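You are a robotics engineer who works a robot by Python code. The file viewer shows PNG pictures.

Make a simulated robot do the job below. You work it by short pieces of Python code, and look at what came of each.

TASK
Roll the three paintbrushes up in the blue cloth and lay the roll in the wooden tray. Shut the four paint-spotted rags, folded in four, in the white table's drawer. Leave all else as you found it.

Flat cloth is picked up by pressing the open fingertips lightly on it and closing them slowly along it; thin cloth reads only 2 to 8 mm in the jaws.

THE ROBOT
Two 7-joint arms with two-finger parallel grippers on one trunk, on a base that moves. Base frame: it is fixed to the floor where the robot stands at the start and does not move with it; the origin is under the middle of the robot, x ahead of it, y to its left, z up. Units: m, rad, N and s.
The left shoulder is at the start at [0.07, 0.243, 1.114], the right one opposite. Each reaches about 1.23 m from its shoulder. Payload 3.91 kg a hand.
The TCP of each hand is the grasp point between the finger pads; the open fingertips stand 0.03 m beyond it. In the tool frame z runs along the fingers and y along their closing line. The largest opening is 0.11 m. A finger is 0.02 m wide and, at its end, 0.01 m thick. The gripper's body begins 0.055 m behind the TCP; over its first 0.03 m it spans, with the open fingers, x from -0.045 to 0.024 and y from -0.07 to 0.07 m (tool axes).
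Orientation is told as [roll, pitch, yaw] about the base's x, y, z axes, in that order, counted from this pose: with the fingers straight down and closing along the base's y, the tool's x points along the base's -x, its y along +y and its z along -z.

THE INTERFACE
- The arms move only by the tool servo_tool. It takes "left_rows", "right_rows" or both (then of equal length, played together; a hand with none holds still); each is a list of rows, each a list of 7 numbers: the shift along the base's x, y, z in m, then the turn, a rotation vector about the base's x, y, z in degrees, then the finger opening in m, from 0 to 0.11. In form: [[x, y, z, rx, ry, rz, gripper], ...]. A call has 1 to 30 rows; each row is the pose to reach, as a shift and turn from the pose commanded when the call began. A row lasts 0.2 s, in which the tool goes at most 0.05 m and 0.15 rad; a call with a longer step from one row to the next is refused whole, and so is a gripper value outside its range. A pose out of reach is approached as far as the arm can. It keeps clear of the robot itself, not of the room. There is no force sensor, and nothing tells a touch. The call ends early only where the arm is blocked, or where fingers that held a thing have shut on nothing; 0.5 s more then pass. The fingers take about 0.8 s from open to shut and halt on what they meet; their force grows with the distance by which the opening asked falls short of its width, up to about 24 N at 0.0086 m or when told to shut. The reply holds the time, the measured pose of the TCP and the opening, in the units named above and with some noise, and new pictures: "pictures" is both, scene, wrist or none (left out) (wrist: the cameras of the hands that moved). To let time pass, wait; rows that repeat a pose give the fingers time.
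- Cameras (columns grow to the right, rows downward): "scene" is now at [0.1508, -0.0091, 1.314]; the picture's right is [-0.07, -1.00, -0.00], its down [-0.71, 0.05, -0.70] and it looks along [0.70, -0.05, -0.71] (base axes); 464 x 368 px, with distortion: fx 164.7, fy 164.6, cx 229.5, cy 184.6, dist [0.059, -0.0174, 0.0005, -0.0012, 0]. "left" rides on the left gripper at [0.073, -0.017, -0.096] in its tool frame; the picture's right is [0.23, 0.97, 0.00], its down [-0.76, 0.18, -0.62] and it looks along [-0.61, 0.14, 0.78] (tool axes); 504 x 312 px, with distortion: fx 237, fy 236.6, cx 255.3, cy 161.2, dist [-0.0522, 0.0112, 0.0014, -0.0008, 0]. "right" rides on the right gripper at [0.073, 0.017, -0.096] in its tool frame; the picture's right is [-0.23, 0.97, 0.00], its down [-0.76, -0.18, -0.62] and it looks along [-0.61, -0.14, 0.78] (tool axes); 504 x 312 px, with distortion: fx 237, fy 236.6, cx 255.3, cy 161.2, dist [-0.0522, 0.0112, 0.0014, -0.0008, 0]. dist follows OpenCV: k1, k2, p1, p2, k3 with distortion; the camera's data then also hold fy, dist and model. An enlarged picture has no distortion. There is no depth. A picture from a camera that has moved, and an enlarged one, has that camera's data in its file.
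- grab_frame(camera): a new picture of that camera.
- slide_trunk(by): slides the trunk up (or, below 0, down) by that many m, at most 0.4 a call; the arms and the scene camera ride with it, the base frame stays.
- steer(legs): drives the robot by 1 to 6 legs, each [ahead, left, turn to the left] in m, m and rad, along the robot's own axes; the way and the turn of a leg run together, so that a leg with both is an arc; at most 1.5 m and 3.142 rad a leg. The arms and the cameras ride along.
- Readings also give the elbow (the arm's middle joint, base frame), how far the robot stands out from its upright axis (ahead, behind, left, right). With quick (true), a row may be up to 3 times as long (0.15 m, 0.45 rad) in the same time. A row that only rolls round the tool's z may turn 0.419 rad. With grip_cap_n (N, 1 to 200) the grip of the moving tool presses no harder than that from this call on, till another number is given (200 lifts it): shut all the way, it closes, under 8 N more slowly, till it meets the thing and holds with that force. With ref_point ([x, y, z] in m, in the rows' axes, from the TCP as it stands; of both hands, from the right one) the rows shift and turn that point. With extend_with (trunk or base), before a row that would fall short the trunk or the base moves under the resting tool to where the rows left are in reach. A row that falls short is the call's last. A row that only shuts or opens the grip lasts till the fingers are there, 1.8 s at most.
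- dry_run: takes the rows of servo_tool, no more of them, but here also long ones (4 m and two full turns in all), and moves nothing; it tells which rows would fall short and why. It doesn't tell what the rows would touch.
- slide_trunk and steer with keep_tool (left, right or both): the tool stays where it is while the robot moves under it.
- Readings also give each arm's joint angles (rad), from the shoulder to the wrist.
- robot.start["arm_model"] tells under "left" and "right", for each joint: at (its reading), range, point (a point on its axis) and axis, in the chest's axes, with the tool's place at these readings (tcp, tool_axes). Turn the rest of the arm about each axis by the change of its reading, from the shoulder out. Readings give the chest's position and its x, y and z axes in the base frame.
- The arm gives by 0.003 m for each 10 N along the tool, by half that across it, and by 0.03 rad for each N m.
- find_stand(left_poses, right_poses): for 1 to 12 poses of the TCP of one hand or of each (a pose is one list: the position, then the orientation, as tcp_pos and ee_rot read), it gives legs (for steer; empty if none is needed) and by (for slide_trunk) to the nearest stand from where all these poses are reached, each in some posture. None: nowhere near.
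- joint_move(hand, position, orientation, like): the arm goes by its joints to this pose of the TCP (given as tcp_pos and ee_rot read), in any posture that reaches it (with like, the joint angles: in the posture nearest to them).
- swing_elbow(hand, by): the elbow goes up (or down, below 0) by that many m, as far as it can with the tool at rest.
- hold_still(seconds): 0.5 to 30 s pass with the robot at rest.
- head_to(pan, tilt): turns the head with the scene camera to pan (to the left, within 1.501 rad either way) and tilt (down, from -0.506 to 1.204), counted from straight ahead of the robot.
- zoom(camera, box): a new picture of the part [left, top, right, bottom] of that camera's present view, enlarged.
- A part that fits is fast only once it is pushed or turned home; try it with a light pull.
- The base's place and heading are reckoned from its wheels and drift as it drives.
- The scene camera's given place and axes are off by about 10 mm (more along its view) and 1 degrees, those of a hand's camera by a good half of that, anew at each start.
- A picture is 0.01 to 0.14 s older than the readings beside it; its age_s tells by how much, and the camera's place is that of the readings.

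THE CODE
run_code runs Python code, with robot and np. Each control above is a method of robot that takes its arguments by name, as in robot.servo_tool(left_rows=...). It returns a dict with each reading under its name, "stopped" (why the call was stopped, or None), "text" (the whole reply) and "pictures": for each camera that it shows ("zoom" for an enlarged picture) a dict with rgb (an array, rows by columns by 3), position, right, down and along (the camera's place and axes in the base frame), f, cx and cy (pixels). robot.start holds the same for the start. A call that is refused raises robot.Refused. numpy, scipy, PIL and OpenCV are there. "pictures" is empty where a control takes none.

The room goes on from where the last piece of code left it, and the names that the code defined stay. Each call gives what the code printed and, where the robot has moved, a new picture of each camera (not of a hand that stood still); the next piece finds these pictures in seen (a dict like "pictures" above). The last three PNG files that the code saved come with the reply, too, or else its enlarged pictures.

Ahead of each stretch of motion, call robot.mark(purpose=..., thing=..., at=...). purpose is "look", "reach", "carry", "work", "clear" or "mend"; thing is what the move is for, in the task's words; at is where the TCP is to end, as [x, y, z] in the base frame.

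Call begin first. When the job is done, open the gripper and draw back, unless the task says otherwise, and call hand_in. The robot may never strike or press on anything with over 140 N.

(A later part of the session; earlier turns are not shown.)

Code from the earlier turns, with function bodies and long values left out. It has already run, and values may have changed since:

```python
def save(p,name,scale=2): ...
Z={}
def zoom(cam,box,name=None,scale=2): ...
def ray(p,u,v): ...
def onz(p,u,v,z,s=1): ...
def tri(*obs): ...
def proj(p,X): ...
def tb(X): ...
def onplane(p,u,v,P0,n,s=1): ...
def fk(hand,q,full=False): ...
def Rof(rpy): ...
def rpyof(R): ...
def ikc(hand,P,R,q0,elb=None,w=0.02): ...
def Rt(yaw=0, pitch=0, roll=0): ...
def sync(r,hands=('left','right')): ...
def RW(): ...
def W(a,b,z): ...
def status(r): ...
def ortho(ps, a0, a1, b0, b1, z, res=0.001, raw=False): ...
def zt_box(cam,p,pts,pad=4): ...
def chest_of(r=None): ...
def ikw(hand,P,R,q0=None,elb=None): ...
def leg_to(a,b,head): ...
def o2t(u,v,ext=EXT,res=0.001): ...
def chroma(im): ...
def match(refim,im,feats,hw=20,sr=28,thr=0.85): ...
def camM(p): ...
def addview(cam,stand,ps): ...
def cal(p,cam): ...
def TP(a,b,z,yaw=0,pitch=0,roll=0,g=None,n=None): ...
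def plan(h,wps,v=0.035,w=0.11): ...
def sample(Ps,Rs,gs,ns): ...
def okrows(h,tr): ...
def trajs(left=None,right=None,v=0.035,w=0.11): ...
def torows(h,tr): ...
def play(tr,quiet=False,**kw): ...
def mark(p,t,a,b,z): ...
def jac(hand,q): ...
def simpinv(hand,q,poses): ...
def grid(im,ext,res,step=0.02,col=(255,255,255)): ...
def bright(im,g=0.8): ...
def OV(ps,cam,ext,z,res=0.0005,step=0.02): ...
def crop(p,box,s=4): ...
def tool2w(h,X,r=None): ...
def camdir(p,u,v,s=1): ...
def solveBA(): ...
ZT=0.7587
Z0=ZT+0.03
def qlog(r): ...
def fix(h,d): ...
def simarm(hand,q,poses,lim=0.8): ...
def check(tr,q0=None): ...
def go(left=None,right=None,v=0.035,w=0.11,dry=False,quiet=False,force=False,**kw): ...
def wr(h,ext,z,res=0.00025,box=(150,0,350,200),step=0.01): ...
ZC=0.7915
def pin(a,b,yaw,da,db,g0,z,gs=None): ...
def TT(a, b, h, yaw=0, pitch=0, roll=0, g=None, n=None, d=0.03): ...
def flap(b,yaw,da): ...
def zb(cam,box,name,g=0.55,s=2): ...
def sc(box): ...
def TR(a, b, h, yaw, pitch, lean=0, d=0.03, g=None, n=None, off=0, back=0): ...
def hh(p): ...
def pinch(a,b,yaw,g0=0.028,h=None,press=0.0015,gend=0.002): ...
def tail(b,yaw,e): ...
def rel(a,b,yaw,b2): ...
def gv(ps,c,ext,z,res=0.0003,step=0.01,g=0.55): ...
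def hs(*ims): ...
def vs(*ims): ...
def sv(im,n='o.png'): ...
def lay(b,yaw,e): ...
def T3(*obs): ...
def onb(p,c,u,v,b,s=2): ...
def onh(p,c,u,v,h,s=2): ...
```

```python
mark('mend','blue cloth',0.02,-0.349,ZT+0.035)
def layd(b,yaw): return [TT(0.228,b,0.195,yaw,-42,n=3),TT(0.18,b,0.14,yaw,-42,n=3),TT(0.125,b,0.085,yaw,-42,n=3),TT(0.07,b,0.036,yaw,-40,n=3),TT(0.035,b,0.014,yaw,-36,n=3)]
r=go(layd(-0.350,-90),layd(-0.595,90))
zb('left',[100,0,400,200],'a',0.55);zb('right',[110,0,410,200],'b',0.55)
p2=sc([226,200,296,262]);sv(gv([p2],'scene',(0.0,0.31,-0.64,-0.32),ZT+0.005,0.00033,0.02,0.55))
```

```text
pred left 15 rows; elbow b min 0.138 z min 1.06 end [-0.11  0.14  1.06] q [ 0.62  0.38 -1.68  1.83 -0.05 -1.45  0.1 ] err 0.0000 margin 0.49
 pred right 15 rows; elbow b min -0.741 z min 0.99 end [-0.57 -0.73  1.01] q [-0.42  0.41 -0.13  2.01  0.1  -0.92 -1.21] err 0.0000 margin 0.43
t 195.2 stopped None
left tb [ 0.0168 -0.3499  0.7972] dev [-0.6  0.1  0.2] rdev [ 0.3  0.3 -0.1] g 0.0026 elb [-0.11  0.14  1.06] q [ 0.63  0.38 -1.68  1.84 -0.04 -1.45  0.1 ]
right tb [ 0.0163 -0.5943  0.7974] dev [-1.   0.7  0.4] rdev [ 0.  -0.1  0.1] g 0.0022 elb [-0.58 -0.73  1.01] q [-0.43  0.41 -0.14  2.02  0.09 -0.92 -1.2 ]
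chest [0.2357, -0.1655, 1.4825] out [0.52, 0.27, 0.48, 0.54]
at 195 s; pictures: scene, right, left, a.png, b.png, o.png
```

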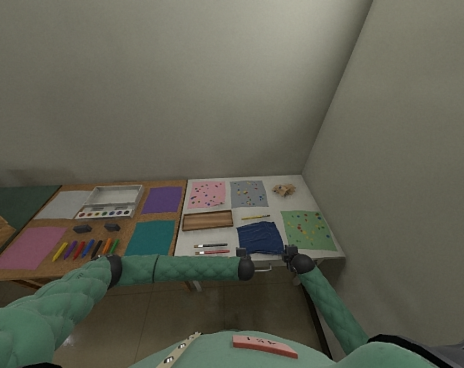

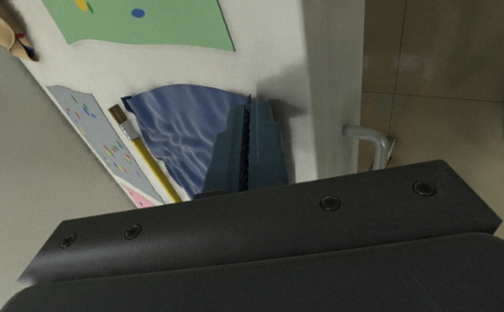

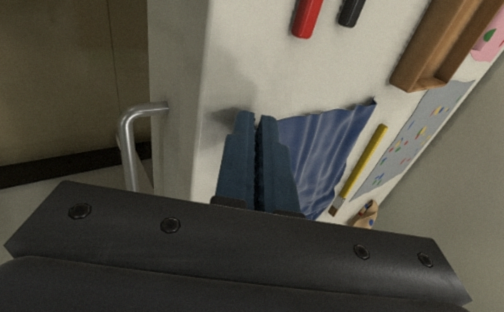

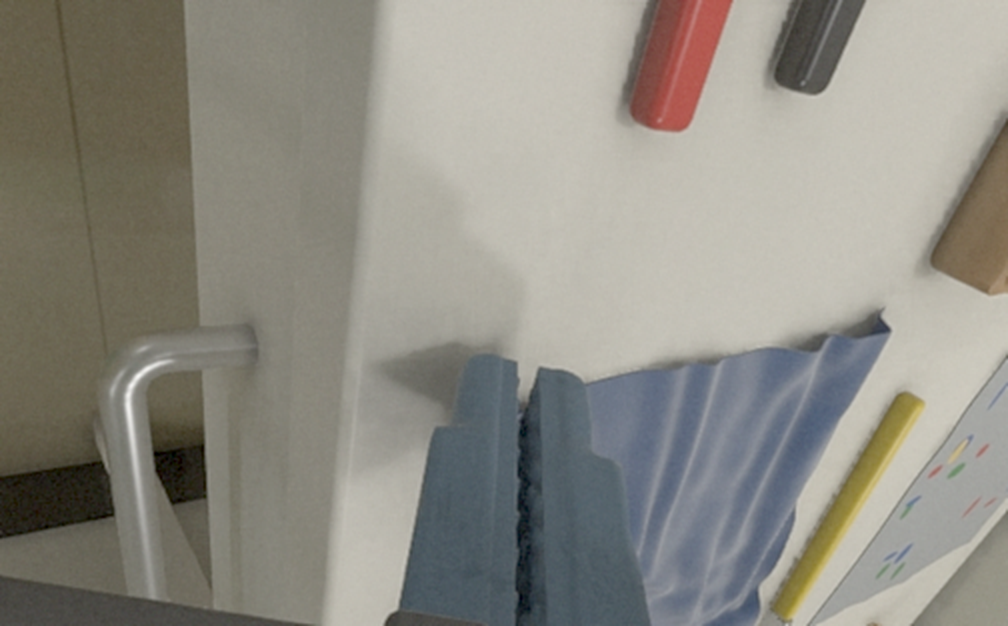

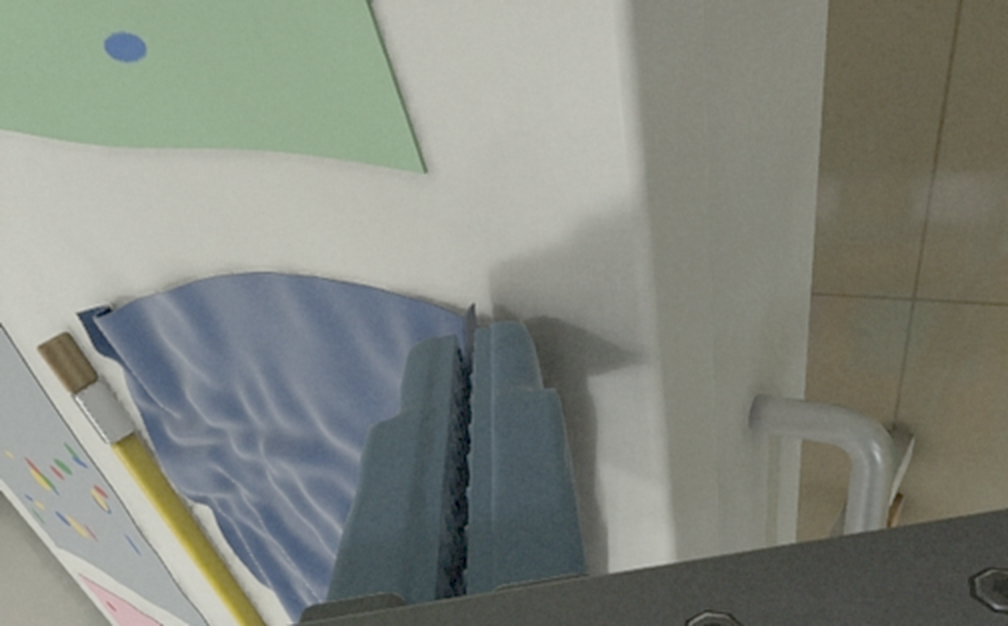

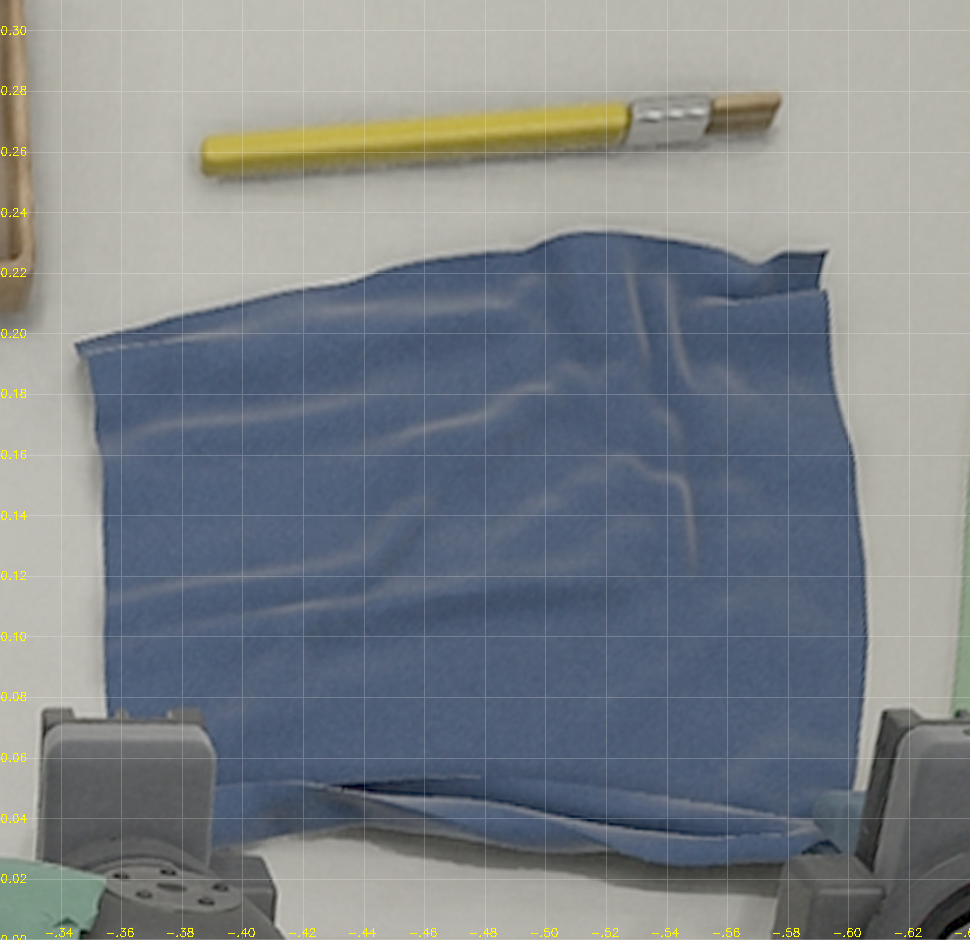

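```python
mark('mend','blue cloth',0.10,-0.375,ZT+0.085)
def relN(b,yaw,b2): return [TT(0.034,b,0.018,yaw,-36,g=0.014,n=2),TT(0.030,b,0.022,yaw,-36,g=0.022,n=1),TT(0.015,b,0.042,yaw,-30,g=0.025,n=2),TT(0.10,b2,0.06,yaw,0,g=0.025,n=5)]
r=go(relN(-0.350,-90,-0.365),relN(-0.595,90,-0.585))
pl=robot.grab_frame(camera='left')['pictures']['left'];pr=robot.grab_frame(camera='right')['pictures']['right']
zb('left',[60,0,440,235],'a',0.55);zb('right',[70,0,450,235],'b',0.55)
p2=sc([226,200,296,262]);sv(gv([p2],'scene',(0.0,0.31,-0.64,-0.32),ZT+0.005,0.00033,0.02,0.55))
```

```text
pred left 10 rows; elbow b min 0.108 z min 1.06 end [-0.05  0.11  1.1 ] q [ 0.74  0.32 -1.44  1.67  0.78 -1.5  -0.26] err 0.0000 margin 0.51
 pred right 10 rows; elbow b min -0.753 z min 0.99 end [-0.37 -0.75  0.99] q [-0.01  0.46 -0.25  1.87  0.45 -1.73 -1.21] err 0.0000 margin 0.28
t 198.4 stopped None
left tb [ 0.1018 -0.3651  0.8471] dev [ 1.8 -0.1 -1.6] rdev [-0.1  0.1 -0.2] g 0.0236 elb [-0.05  0.11  1.1 ] q [ 0.74  0.33 -1.43  1.69  0.77 -1.5  -0.25]
right tb [ 0.1012 -0.585   0.8476] dev [ 1.2 -0.  -1.1] rdev [0.1 0.1 0.2] g 0.0232 elb [-0.38 -0.73  0.99] q [-0.02  0.43 -0.22  1.89  0.42 -1.74 -1.24]
chest [0.24, -0.1642, 1.4828] out [0.64, 0.27, 0.46, 0.55]
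at 198 s; pictures: scene, right, left, a.png, b.png, o.png
```

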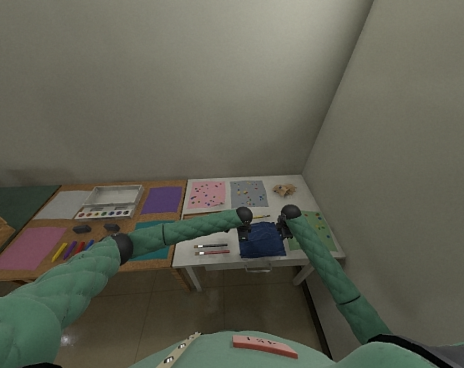

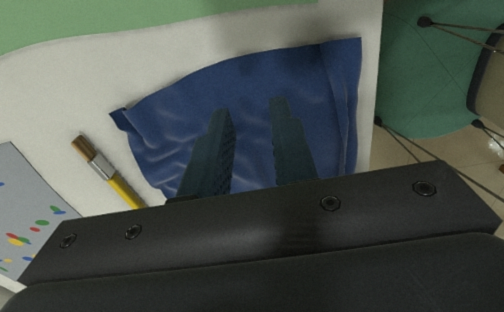

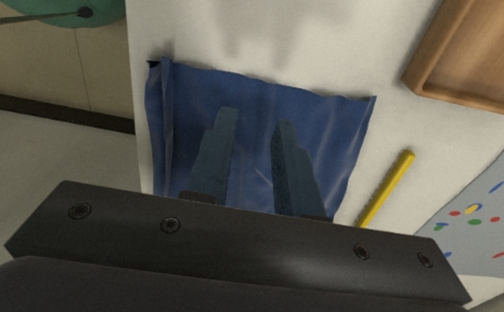

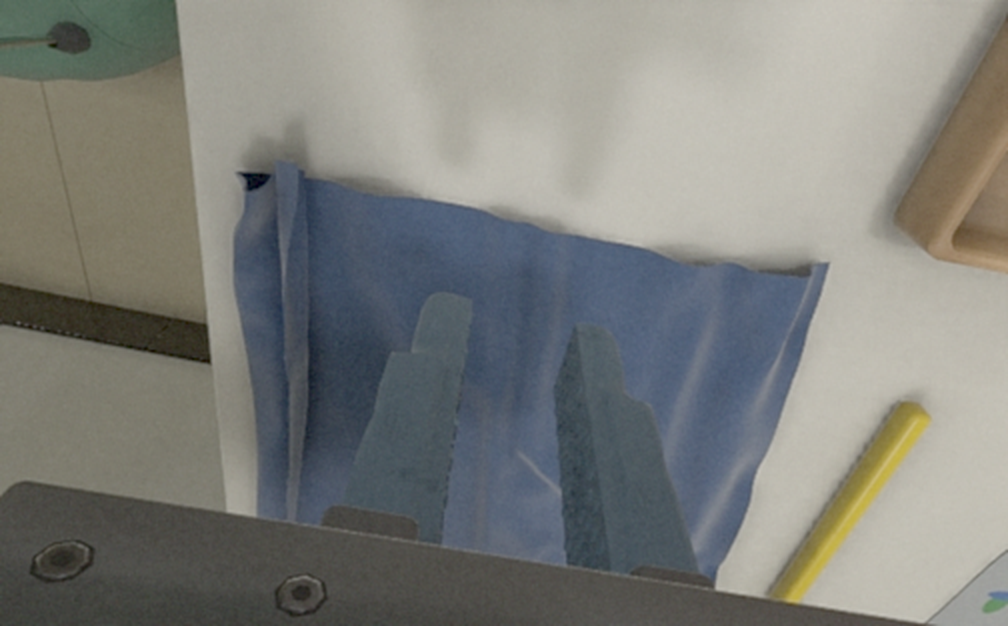

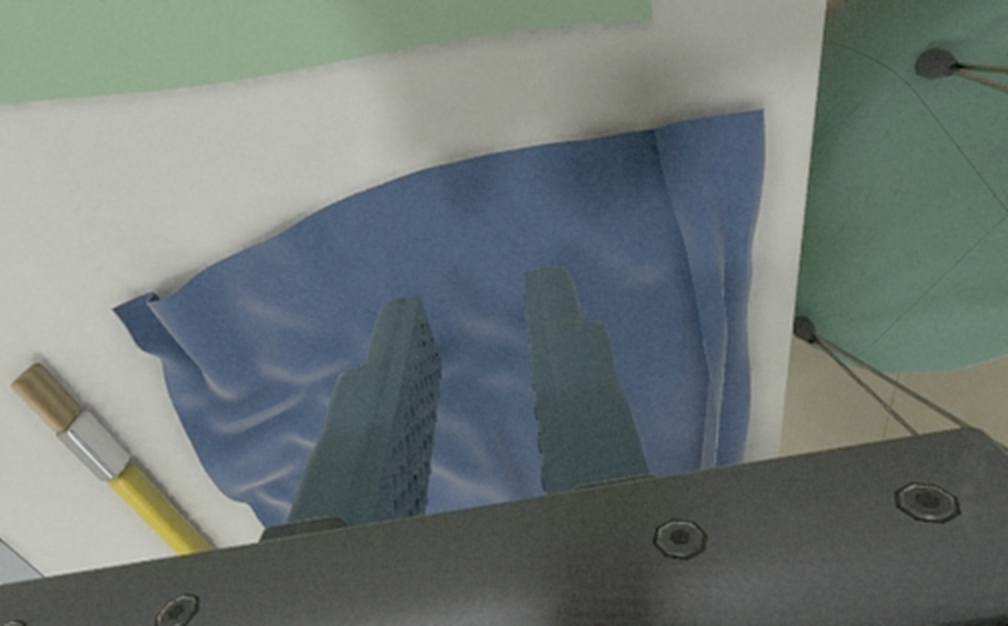

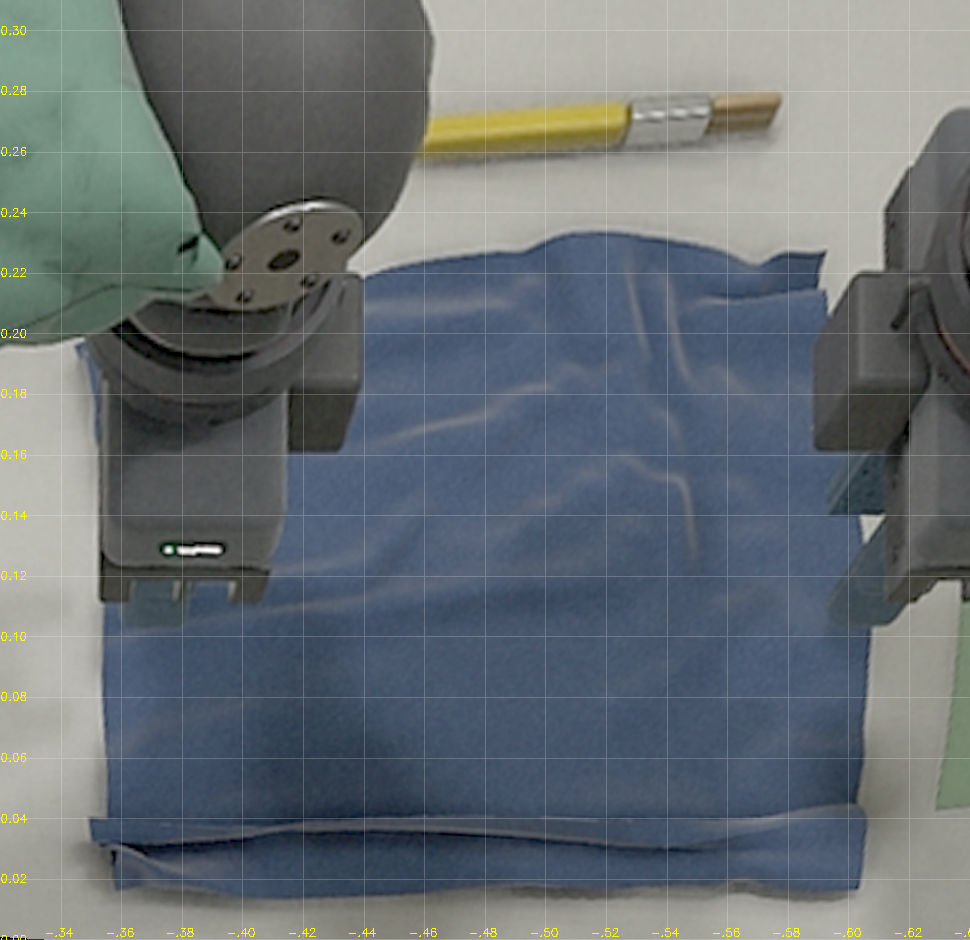

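```python
p1=sc([188,232,240,266]);p3=sc([235,205,280,228])
sv(vs(gv([p1],'scene',(0.02,0.13,-0.33,-0.07),ZT+0.007,0.00026,0.01,0.7),gv([p3,p2],'scene',(0.23,0.31,-0.61,-0.35),ZT+0.007,0.00026,0.01,0.7)))
print(onh(Z['a'],'left',915,410,0.011),onh(Z['a'],'left',790,590,0.011),onh(Z['b'],'right',30,378,0.011),onh(Z['b'],'right',195,545,0.011))
```

```text
[ 0.2537 -0.3851  0.011 ] [ 0.2628 -0.4913  0.011 ] [ 0.2676 -0.5723  0.011 ] [ 0.2575 -0.478   0.011 ]
at 198 s; pictures: o.png
```

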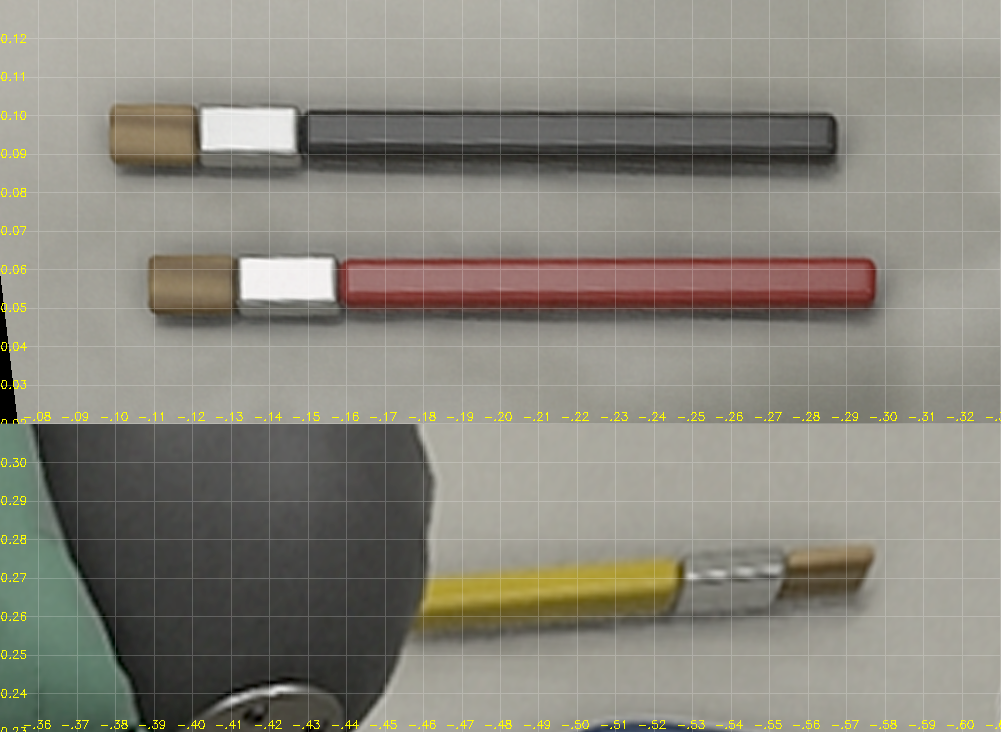

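```python
mark('reach','paintbrushes',0.0945,-0.193,Z0+0.0055)
r=go([TT(0.097,-0.21,0.04,-90.3,g=0.026,n=5),TT(0.0945,-0.193,0.02,-90.3,n=2),TT(0.0945,-0.193,0.0055,-90.3,n=2),TT(0.0945,-0.193,0.0055,-90.3,g=0,n=1)],
     [TT(0.25,-0.49,0.042,94,g=0.028,n=5),TT(0.263,-0.481,0.02,94.2,n=2),TT(0.263,-0.481,0.004,94.2,n=2),TT(0.263,-0.481,0.004,94.2,g=0,n=1)],grip_cap_n=24)
assert min(r['left_grip_width'],r['right_grip_width'])>0.008
mark('carry','yellow paintbrush',0.135,-0.479,Z0+0.008)
r=go([TT(0.095,-0.193,0.03,-90,n=2),TT(0.11,-0.215,0.04,-90,n=4),TT(0.11,-0.215,0.04,-90,n=3),TT(0.11,-0.215,0.04,-90,n=1)],
     [TT(0.258,-0.481,0.035,94,n=2),TT(0.14,-0.479,0.032,90,n=4),TT(0.135,-0.479,0.008,90,n=3),TT(0.135,-0.479,0.008,90,g=0.022,n=1)])
mark('carry','black paintbrush',0.1215,-0.479,Z0+0.018)
r=go([TT(0.11,-0.22,0.04,-90,n=2),TT(0.12,-0.455,0.04,-90,n=7),TT(0.1215,-0.479,0.024,-90,n=2)],
     [TT(0.136,-0.485,0.035,90,n=2),TT(0.19,-0.655,0.04,90,n=7),TT(0.195,-0.665,0.04,90,n=2)])
zb('left',[150,0,350,200],'a',0.55);p2=sc([228,215,292,255]);sv(gv([p2],'scene',(0.07,0.2,-0.63,-0.33),ZT+0.012,0.0003,0.01,0.55))
```

```text
pred left 11 rows; elbow b min 0.142 z min 1.10 end [-0.11  0.24  1.12] q [ 0.68  0.59 -1.43  1.75  0.78 -1.34 -0.39] err 0.0000 margin 0.52
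 pred right 11 rows; elbow b min -0.728 z min 0.99 end [-0.19 -0.69  1.02] q [ 0.37  0.37 -0.57  1.43  0.5  -1.57 -1.18] err 0.0000 margin 0.27
t 202.5 stopped None
left tb [ 0.094  -0.1925  0.7943] dev [-0.5  0.5  0.1] rdev [-0.1  0.1  0.1] g 0.011 elb [-0.11  0.25  1.12] q [ 0.67  0.6  -1.42  1.76  0.77 -1.35 -0.38]
right tb [ 0.2623 -0.4803  0.7936] dev [-0.7  0.7  0.9] rdev [-0.1  0.2  0.3] g 0.008 elb [-0.22 -0.64  0.99] q [ 0.3   0.26 -0.39  1.46  0.35 -1.63 -1.3 ]
chest [0.2394, -0.161, 1.4832] out [0.8, 0.27, 0.6, 0.46]
Traceback (most recent call last):
  File "code81", line 5, in <module>
    assert min(r['left_grip_width'],r['right_grip_width'])>0.008
           ^^^^^^^^^^^^^^^^^^^^^^^^^^^^^^^^^^^^^^^^^^^^^^^^^^^^^
AssertionError
at 202 s; pictures: scene, right, left
```

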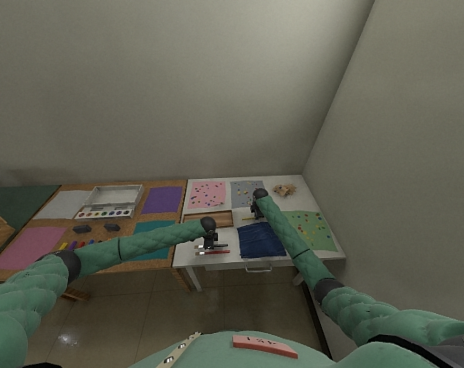

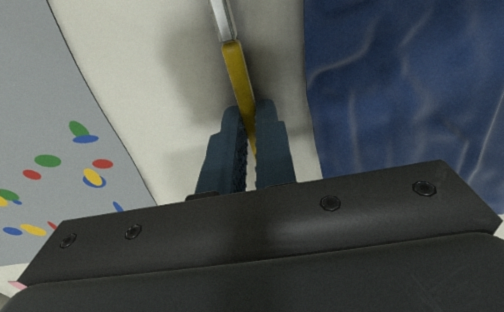

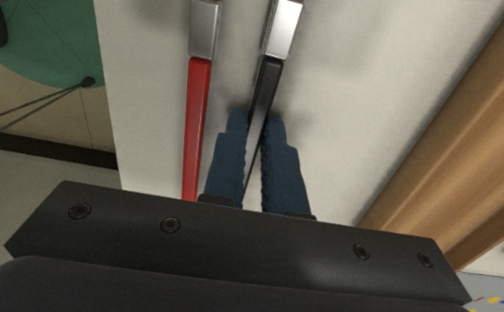

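```python
mark('carry','yellow paintbrush',0.131,-0.479,Z0+0.007)
r=go([TT(0.095,-0.193,0.03,-90,n=2),TT(0.11,-0.215,0.04,-90,n=4),TT(0.11,-0.215,0.04,-90,n=3),TT(0.11,-0.215,0.04,-90,n=1)],
     [TT(0.258,-0.481,0.035,94,n=2),TT(0.137,-0.479,0.032,90,n=4),TT(0.1315,-0.4795,0.0065,90,n=3),TT(0.1315,-0.4795,0.0065,90,g=0.02,n=1)])
mark('carry','black paintbrush',0.119,-0.479,Z0+0.02)
r=go([TT(0.11,-0.22,0.04,-90,n=2),TT(0.118,-0.455,0.04,-90,n=7),TT(0.119,-0.479,0.022,-90,n=2)],
     [TT(0.132,-0.485,0.035,90,n=2),TT(0.19,-0.655,0.04,90,n=7),TT(0.195,-0.665,0.04,90,n=2)])
zb('left',[150,0,350,200],'a',0.55);p2=sc([228,215,292,255]);sv(gv([p2],'scene',(0.07,0.2,-0.63,-0.33),ZT+0.012,0.0003,0.01,0.55))
```

```text
pred left 10 rows; elbow b min 0.231 z min 1.12 end [-0.09  0.23  1.12] q [ 0.71  0.56 -1.41  1.77  0.8  -1.41 -0.37] err 0.0000 margin 0.60
 pred right 10 rows; elbow b min -0.726 z min 0.99 end [-0.3  -0.73  1.  ] q [ 0.13  0.44 -0.52  1.73  0.45 -1.62 -1.02] err 0.0000 margin 0.32
t 204.7 stopped None
left tb [ 0.11   -0.2149  0.8289] dev [-0.   0.1  0.2] rdev [-0.1  0.1 -0.2] g 0.011 elb [-0.09  0.23  1.13] q [ 0.72  0.57 -1.42  1.78  0.8  -1.4  -0.36]
right tb [ 0.1312 -0.4788  0.7956] dev [-0.3  0.7  0.4] rdev [-0.1 -0.   0.2] g 0.02 elb [-0.34 -0.66  0.97] q [ 0.06  0.3  -0.36  1.75  0.3  -1.68 -1.17]
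chest [0.2383, -0.1618, 1.483] out [0.66, 0.27, 0.59, 0.48]
 pred left 11 rows; elbow b min -0.011 z min 1.09 end [-0.04 -0.01  1.09] q [ 0.74  0.1  -1.45  1.4   0.75 -1.45 -0.27] err 0.0000 margin 0.50
 pred right 11 rows; elbow b min -0.803 z min 0.97 end [-0.29 -0.8   1.04] q [ 0.18  0.59 -0.36  1.61  0.62 -1.58 -1.25] err 0.0000 margin 0.29
t 208.0 stopped None
left tb [ 0.1187 -0.4791  0.8111] dev [-0.3 -0.1  0.4] rdev [ 0.   0.1 -0.2] g 0.011 elb [-0.04 -0.01  1.09] q [ 0.74  0.11 -1.45  1.43  0.74 -1.46 -0.26]
right tb [ 0.1944 -0.6644  0.829 ] dev [-0.6  0.6  0.3] rdev [0.  0.  0.2] g 0.02 elb [-0.31 -0.75  1.01] q [ 0.13  0.47 -0.2   1.64  0.48 -1.67 -1.36]
chest [0.2412, -0.166, 1.483] out [0.73, 0.27, 0.34, 0.57]
at 208 s; pictures: scene, right, left, a.png, o.png
```

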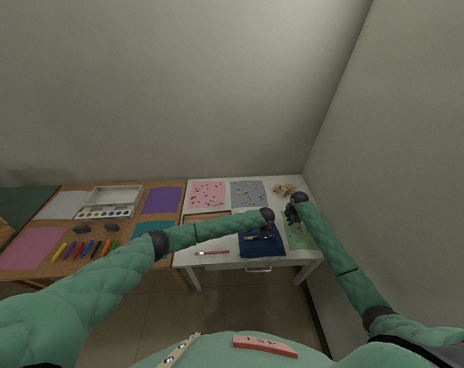

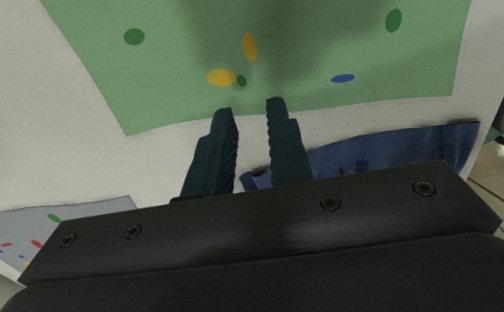

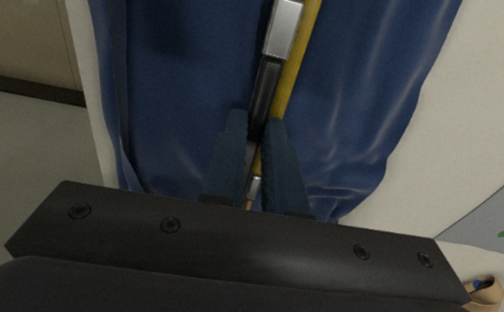

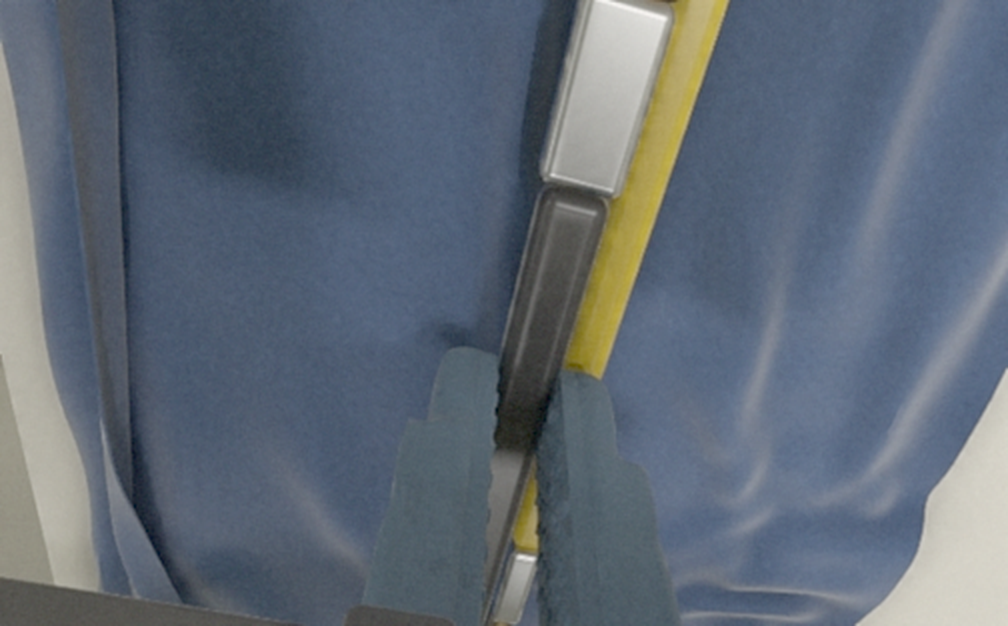

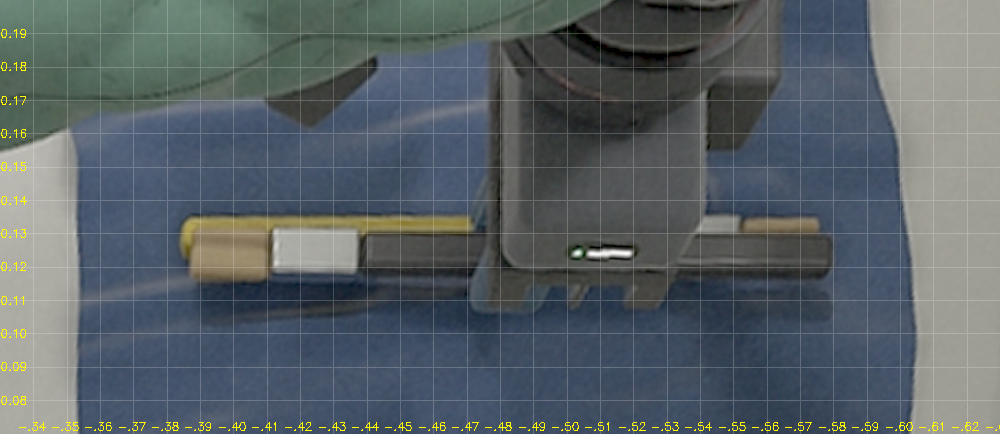

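```python
mark('carry','black paintbrush',0.1188,-0.479,Z0+0.0175)
r=go([TT(0.1188,-0.479,0.0175,-90,n=1),TT(0.1188,-0.479,0.0175,-90,g=0.022,n=1)],quiet=True)
mark('reach','red paintbrush',0.056,-0.203,Z0+0.0045)
r=go([TT(0.118,-0.472,0.035,-90,n=2),TT(0.06,-0.22,0.035,-90,g=0.026,n=7),TT(0.056,-0.203,0.018,-90,n=2),TT(0.056,-0.203,0.0045,-90,n=2),TT(0.056,-0.203,0.0045,-90,g=0,n=1)])
assert r['left_grip_width']>0.007
p2=sc([228,215,292,255]);i1=gv([p2],'scene',(0.07,0.2,-0.63,-0.33),ZT+0.012,0.0003,0.01,0.55);sv(i1)
```

```text
pred left 2 rows; elbow b min -0.012 z min 1.08 end [-0.04 -0.01  1.08] q [ 0.74  0.1  -1.45  1.4   0.75 -1.45 -0.27] err 0.0000 margin 0.50
 pred left 15 rows; elbow b min -0.008 z min 1.09 end [-0.12  0.25  1.12] q [ 0.65  0.6  -1.45  1.81  0.74 -1.36 -0.32] err 0.0000 margin 0.51
t 212.7 stopped None
left tb [ 0.0557 -0.2023  0.7938] dev [-0.3  0.7  0.6] rdev [ 0.1  0.1 -0.2] g 0.011 elb [-0.12  0.25  1.12] q [ 0.66  0.61 -1.46  1.82  0.73 -1.36 -0.32]
right tb [ 0.1945 -0.6645  0.8289] dev [-0.5  0.5  0.2] rdev [0.  0.  0.2] g 0.02 elb [-0.31 -0.75  1.01] q [ 0.13  0.47 -0.2   1.64  0.48 -1.66 -1.36]
chest [0.2389, -0.1631, 1.4831] out [0.73, 0.27, 0.6, 0.57]
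at 213 s; pictures: scene, left, o.png
```

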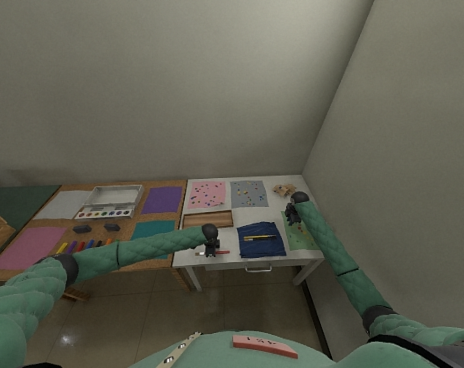

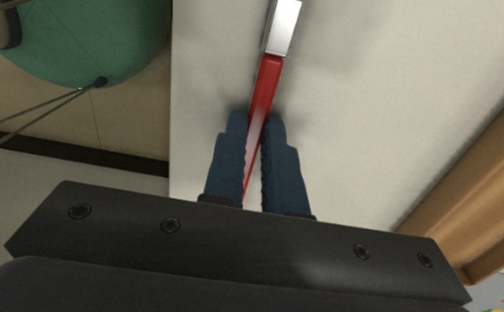

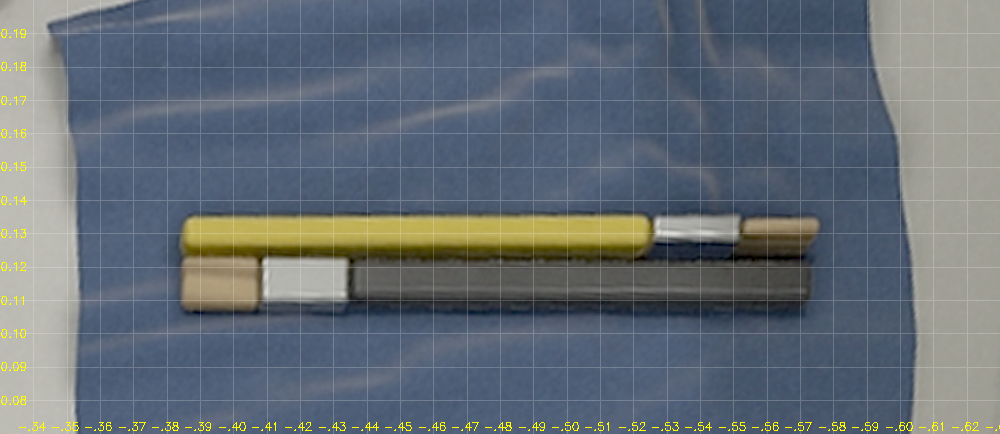

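```python
mark('carry','red paintbrush',0.1172,-0.479,Z0+0.0175)
r=go([TT(0.058,-0.207,0.03,-90,n=2),TT(0.113,-0.46,0.04,-90,n=7),TT(0.1172,-0.479,0.026,-90,n=2),TT(0.1172,-0.479,0.0175,-90,n=2),TT(0.1172,-0.479,0.0175,-90,g=0.021,n=1)])
mark('reach','blue cloth',0.195,-0.40,Z0+0.03)
r=go([TT(0.118,-0.477,0.04,-90,n=2),TT(0.19,-0.403,0.035,-88,g=0.028,n=4),TT(0.195,-0.40,0.026,-86,n=1)],[TT(0.195,-0.66,0.04,90,n=2),TT(0.208,-0.565,0.035,88,g=0.028,n=4),TT(0.21,-0.558,0.026,86,n=1)])
zb('left',[130,0,380,200],'a',0.55);zb('right',[130,0,380,200],'b',0.55)
sv(hs(gv([Z['a']],'left',(0.1,0.25,-0.46,-0.33),ZT+0.006,0.00027),gv([Z['b']],'right',(0.1,0.25,-0.63,-0.5),ZT+0.006,0.00027)))
```

```text
pred left 15 rows; elbow b min -0.012 z min 1.08 end [-0.04 -0.01  1.08] q [ 0.74  0.1  -1.46  1.4   0.75 -1.45 -0.27] err 0.0000 margin 0.50
t 216.0 stopped None
left tb [ 0.1167 -0.479   0.806 ] dev [-0.5  0.  -0.2] rdev [ 0.1  0.2 -0.2] g 0.021 elb [-0.04 -0.01  1.09] q [ 0.74  0.11 -1.46  1.42  0.75 -1.46 -0.26]
right tb [ 0.1946 -0.6648  0.8289] dev [-0.4  0.2  0.2] rdev [0.  0.  0.2] g 0.02 elb [-0.31 -0.75  1.01] q [ 0.13  0.47 -0.2   1.64  0.48 -1.67 -1.36]
chest [0.2412, -0.1658, 1.4824] out [0.73, 0.27, 0.34, 0.57]
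 pred left 7 rows; elbow b min -0.008 z min 1.09 end [-0.02  0.04  1.11] q [ 0.78  0.2  -1.4   1.38  0.81 -1.42 -0.34] err 0.0000 margin 0.51
 pred right 7 rows; elbow b min -0.762 z min 1.00 end [-0.26 -0.73  1.  ] q [ 0.22  0.43 -0.4   1.6   0.48 -1.64 -1.12] err 0.0000 margin 0.35
t 218.1 stopped None
left tb [ 0.1953 -0.3994  0.8145] dev [ 0.3  0.6 -0.2] rdev [-0.2  0.2 -0.3] g 0.029 elb [-0.03  0.04  1.1 ] q [ 0.78  0.2  -1.39  1.4   0.8  -1.43 -0.34]
right tb [ 0.2096 -0.5571  0.8152] dev [-0.4  0.9  0.5] rdev [ 0.1 -0.  -0. ] g 0.029 elb [-0.28 -0.68  0.98] q [ 0.18  0.34 -0.28  1.62  0.37 -1.69 -1.21]
chest [0.241, -0.1638, 1.4825] out [0.74, 0.27, 0.4, 0.5]
at 218 s; pictures: scene, right, left, a.png, b.png, o.png
```

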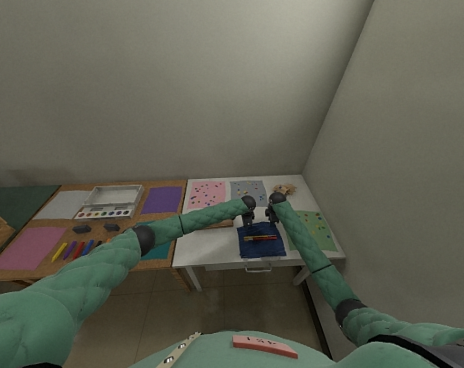

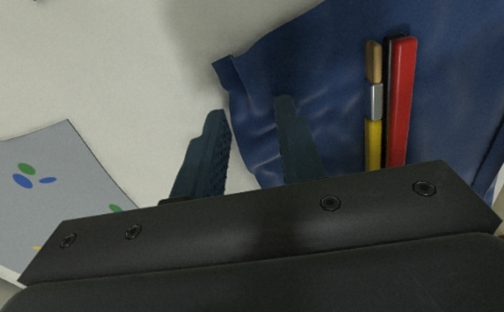

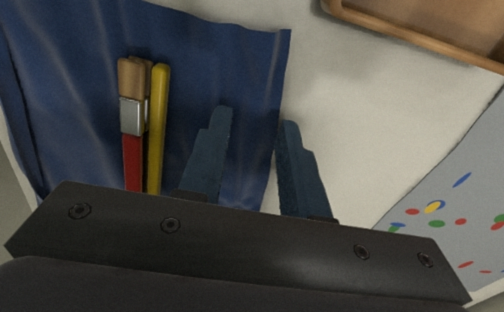

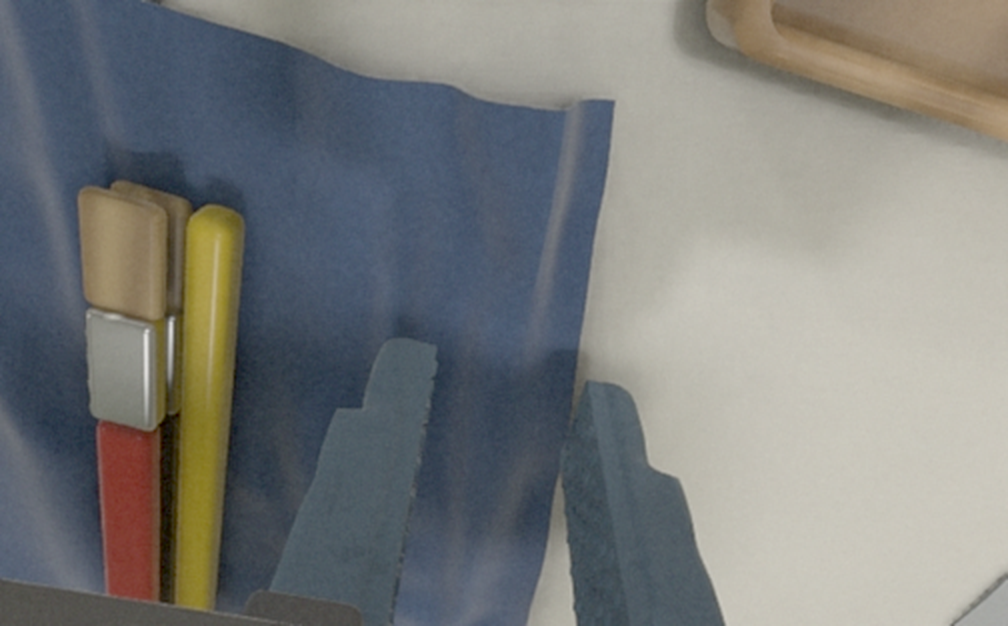

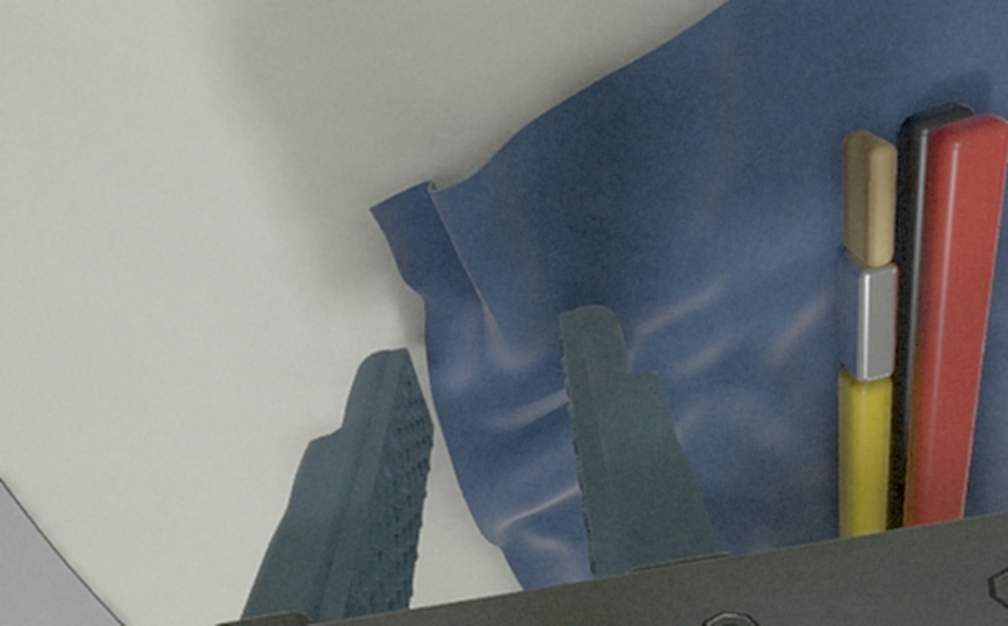

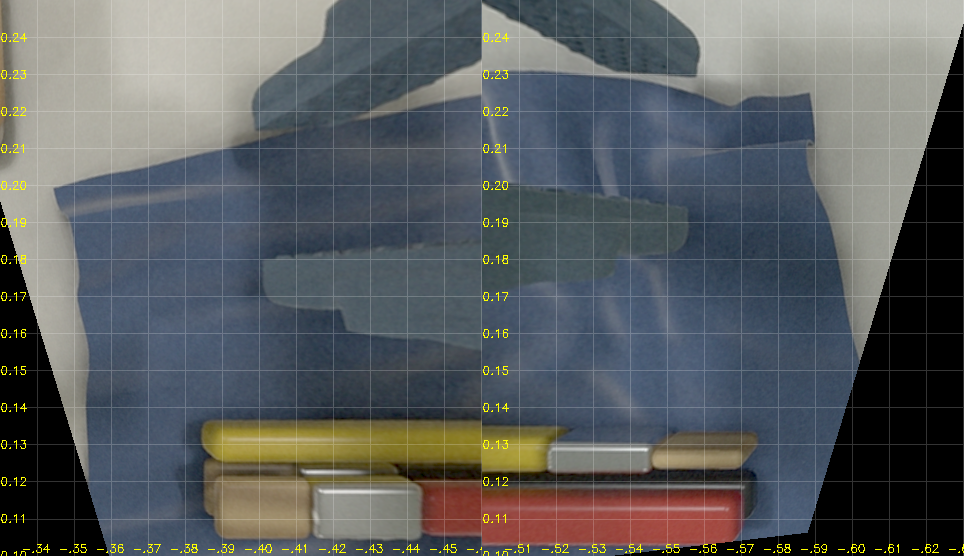

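```python
import inspect
ps=robot.grab_frame(camera='scene')['pictures']['scene']
pl=robot.grab_frame(camera='left')['pictures']['left'];pr=robot.grab_frame(camera='right')['pictures']['right']
save(dict(rgb=bright(np.asarray(ps['rgb']),0.8)),'s.png',2)
im=np.vstack([bright(np.asarray(pl['rgb']),0.6),bright(np.asarray(pr['rgb']),0.6)])
save(dict(rgb=im),'w.png',2)
zb('scene',[228,200,292,260],'c')
```

```text
at 218 s; pictures: s.png, w.png, c.png
```

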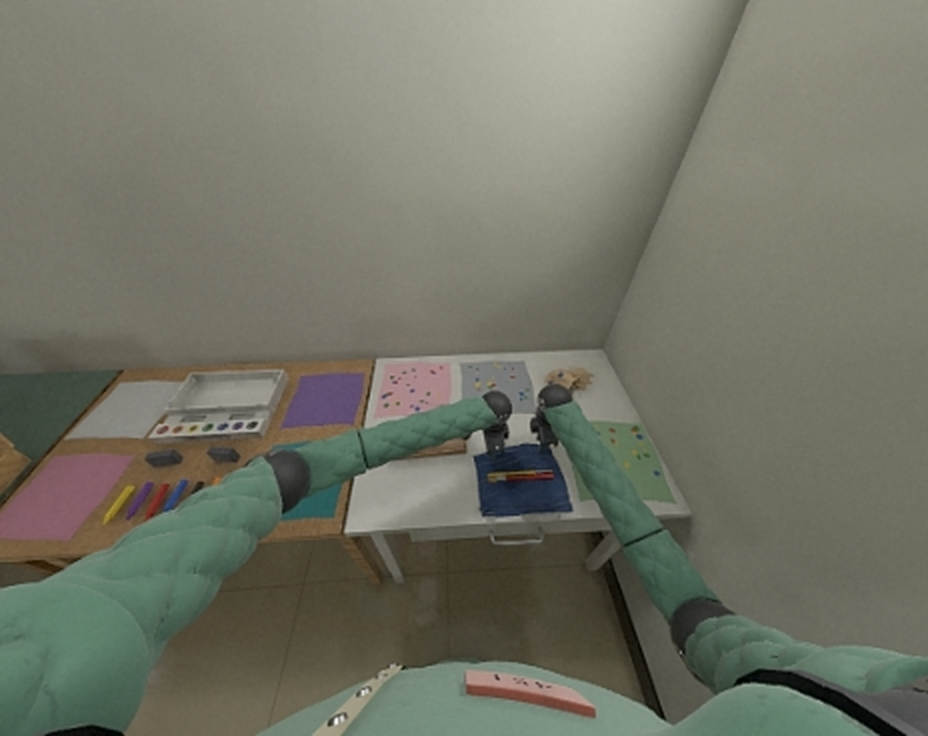

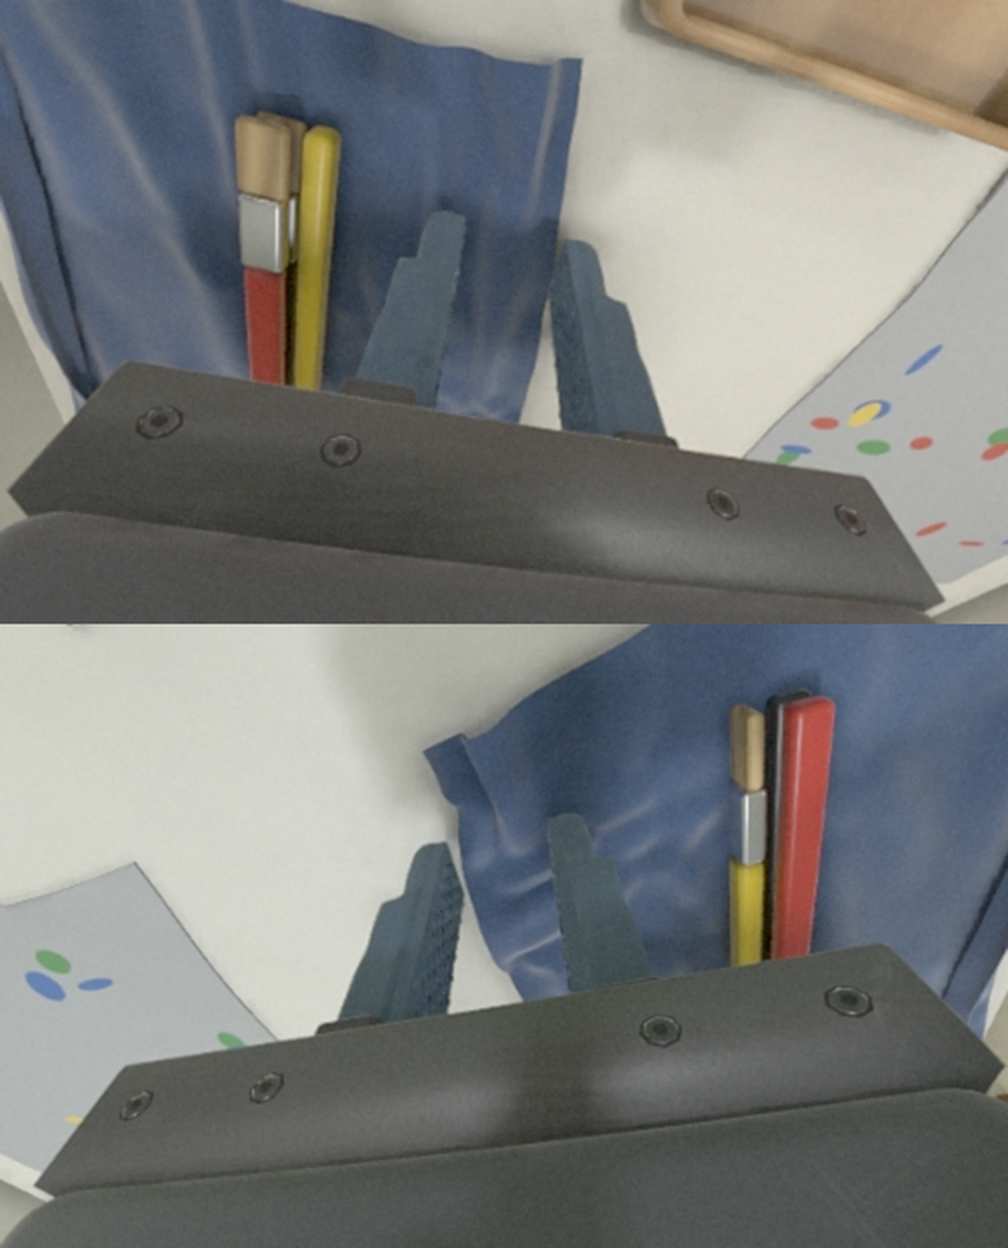

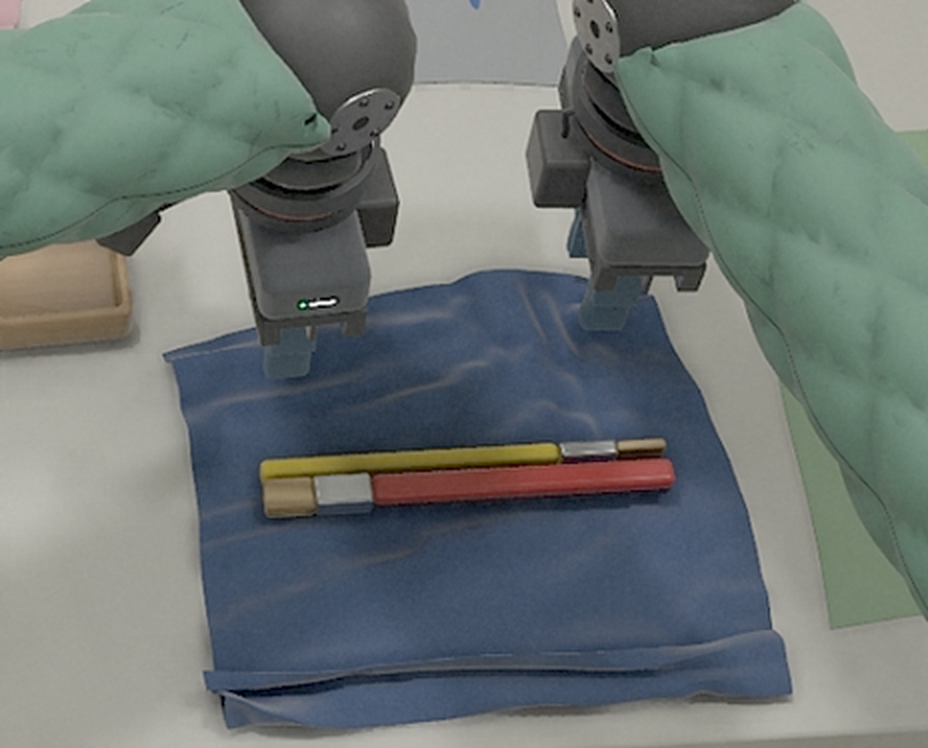

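```python
mark('reach','blue cloth',0.2,-0.479,ZC)
L=pinch(0.193,-0.40,-86,gend=0.0);R_=pinch(0.206,-0.558,86,gend=0.0)
r=go(L,R_,grip_cap_n=9)
mark('work','blue cloth',0.175,-0.479,ZC+0.035)
r=go([TT(0.172,-0.40,0.034,-87,-8,n=4)],[TT(0.185,-0.558,0.038,87,-8,n=4)],pictures='both')
zb('left',[130,0,380,200],'l');zb('right',[130,0,380,200],'r');zb('scene',[228,200,292,260],'c')
```

```text
pred left 7 rows; elbow b min 0.033 z min 1.10 end [-0.03  0.03  1.1 ] q [ 0.76  0.18 -1.4   1.33  0.79 -1.39 -0.35] err 0.0000 margin 0.58
 pred right 7 rows; elbow b min -0.706 z min 0.99 end [-0.27 -0.71  0.99] q [ 0.19  0.39 -0.36  1.56  0.43 -1.61 -1.17] err 0.0000 margin 0.35
t 221.3 stopped None
left tb [ 0.1931 -0.4002  0.7917] dev [ 0.1 -0.2  1.7] rdev [-0.   0.2 -0.1] g 0.006 elb [-0.03  0.04  1.1 ] q [ 0.76  0.19 -1.4   1.35  0.79 -1.4  -0.35]
right tb [ 0.2056 -0.5577  0.7913] dev [-0.4  0.3  1.3] rdev [ 0.1  0.2 -0. ] g 0.0022 elb [-0.29 -0.68  0.98] q [ 0.17  0.33 -0.28  1.58  0.36 -1.65 -1.22]
chest [0.2401, -0.164, 1.483] out [0.74, 0.27, 0.39, 0.5]
 pred left 4 rows; elbow b min 0.040 z min 1.10 end [-0.04  0.06  1.1 ] q [ 0.76  0.23 -1.44  1.5   0.65 -1.41 -0.24] err 0.0000 margin 0.60
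 pred right 4 rows; elbow b min -0.705 z min 0.98 end [-0.32 -0.7   0.98] q [ 0.09  0.38 -0.28  1.73  0.35 -1.57 -1.2 ] err 0.0000 margin 0.39
t 222.5 stopped None
left tb [ 0.1677 -0.4002  0.8232] dev [-0.2 -0.2  0.8] rdev [-0.1 -0.  -0.4] g 0.0022 elb [-0.04  0.07  1.1 ] q [ 0.77  0.24 -1.44  1.52  0.65 -1.41 -0.23]
right tb [ 0.1804 -0.5573  0.8269] dev [-0.4  0.7  0.5] rdev [ 0.1  0.1 -0.2] g 0.0022 elb [-0.33 -0.7   0.98] q [ 0.08  0.37 -0.27  1.75  0.33 -1.58 -1.2 ]
chest [0.2398, -0.1645, 1.4826] out [0.71, 0.27, 0.41, 0.52]
at 223 s; pictures: scene, right, left, l.png, r.png, c.png
```

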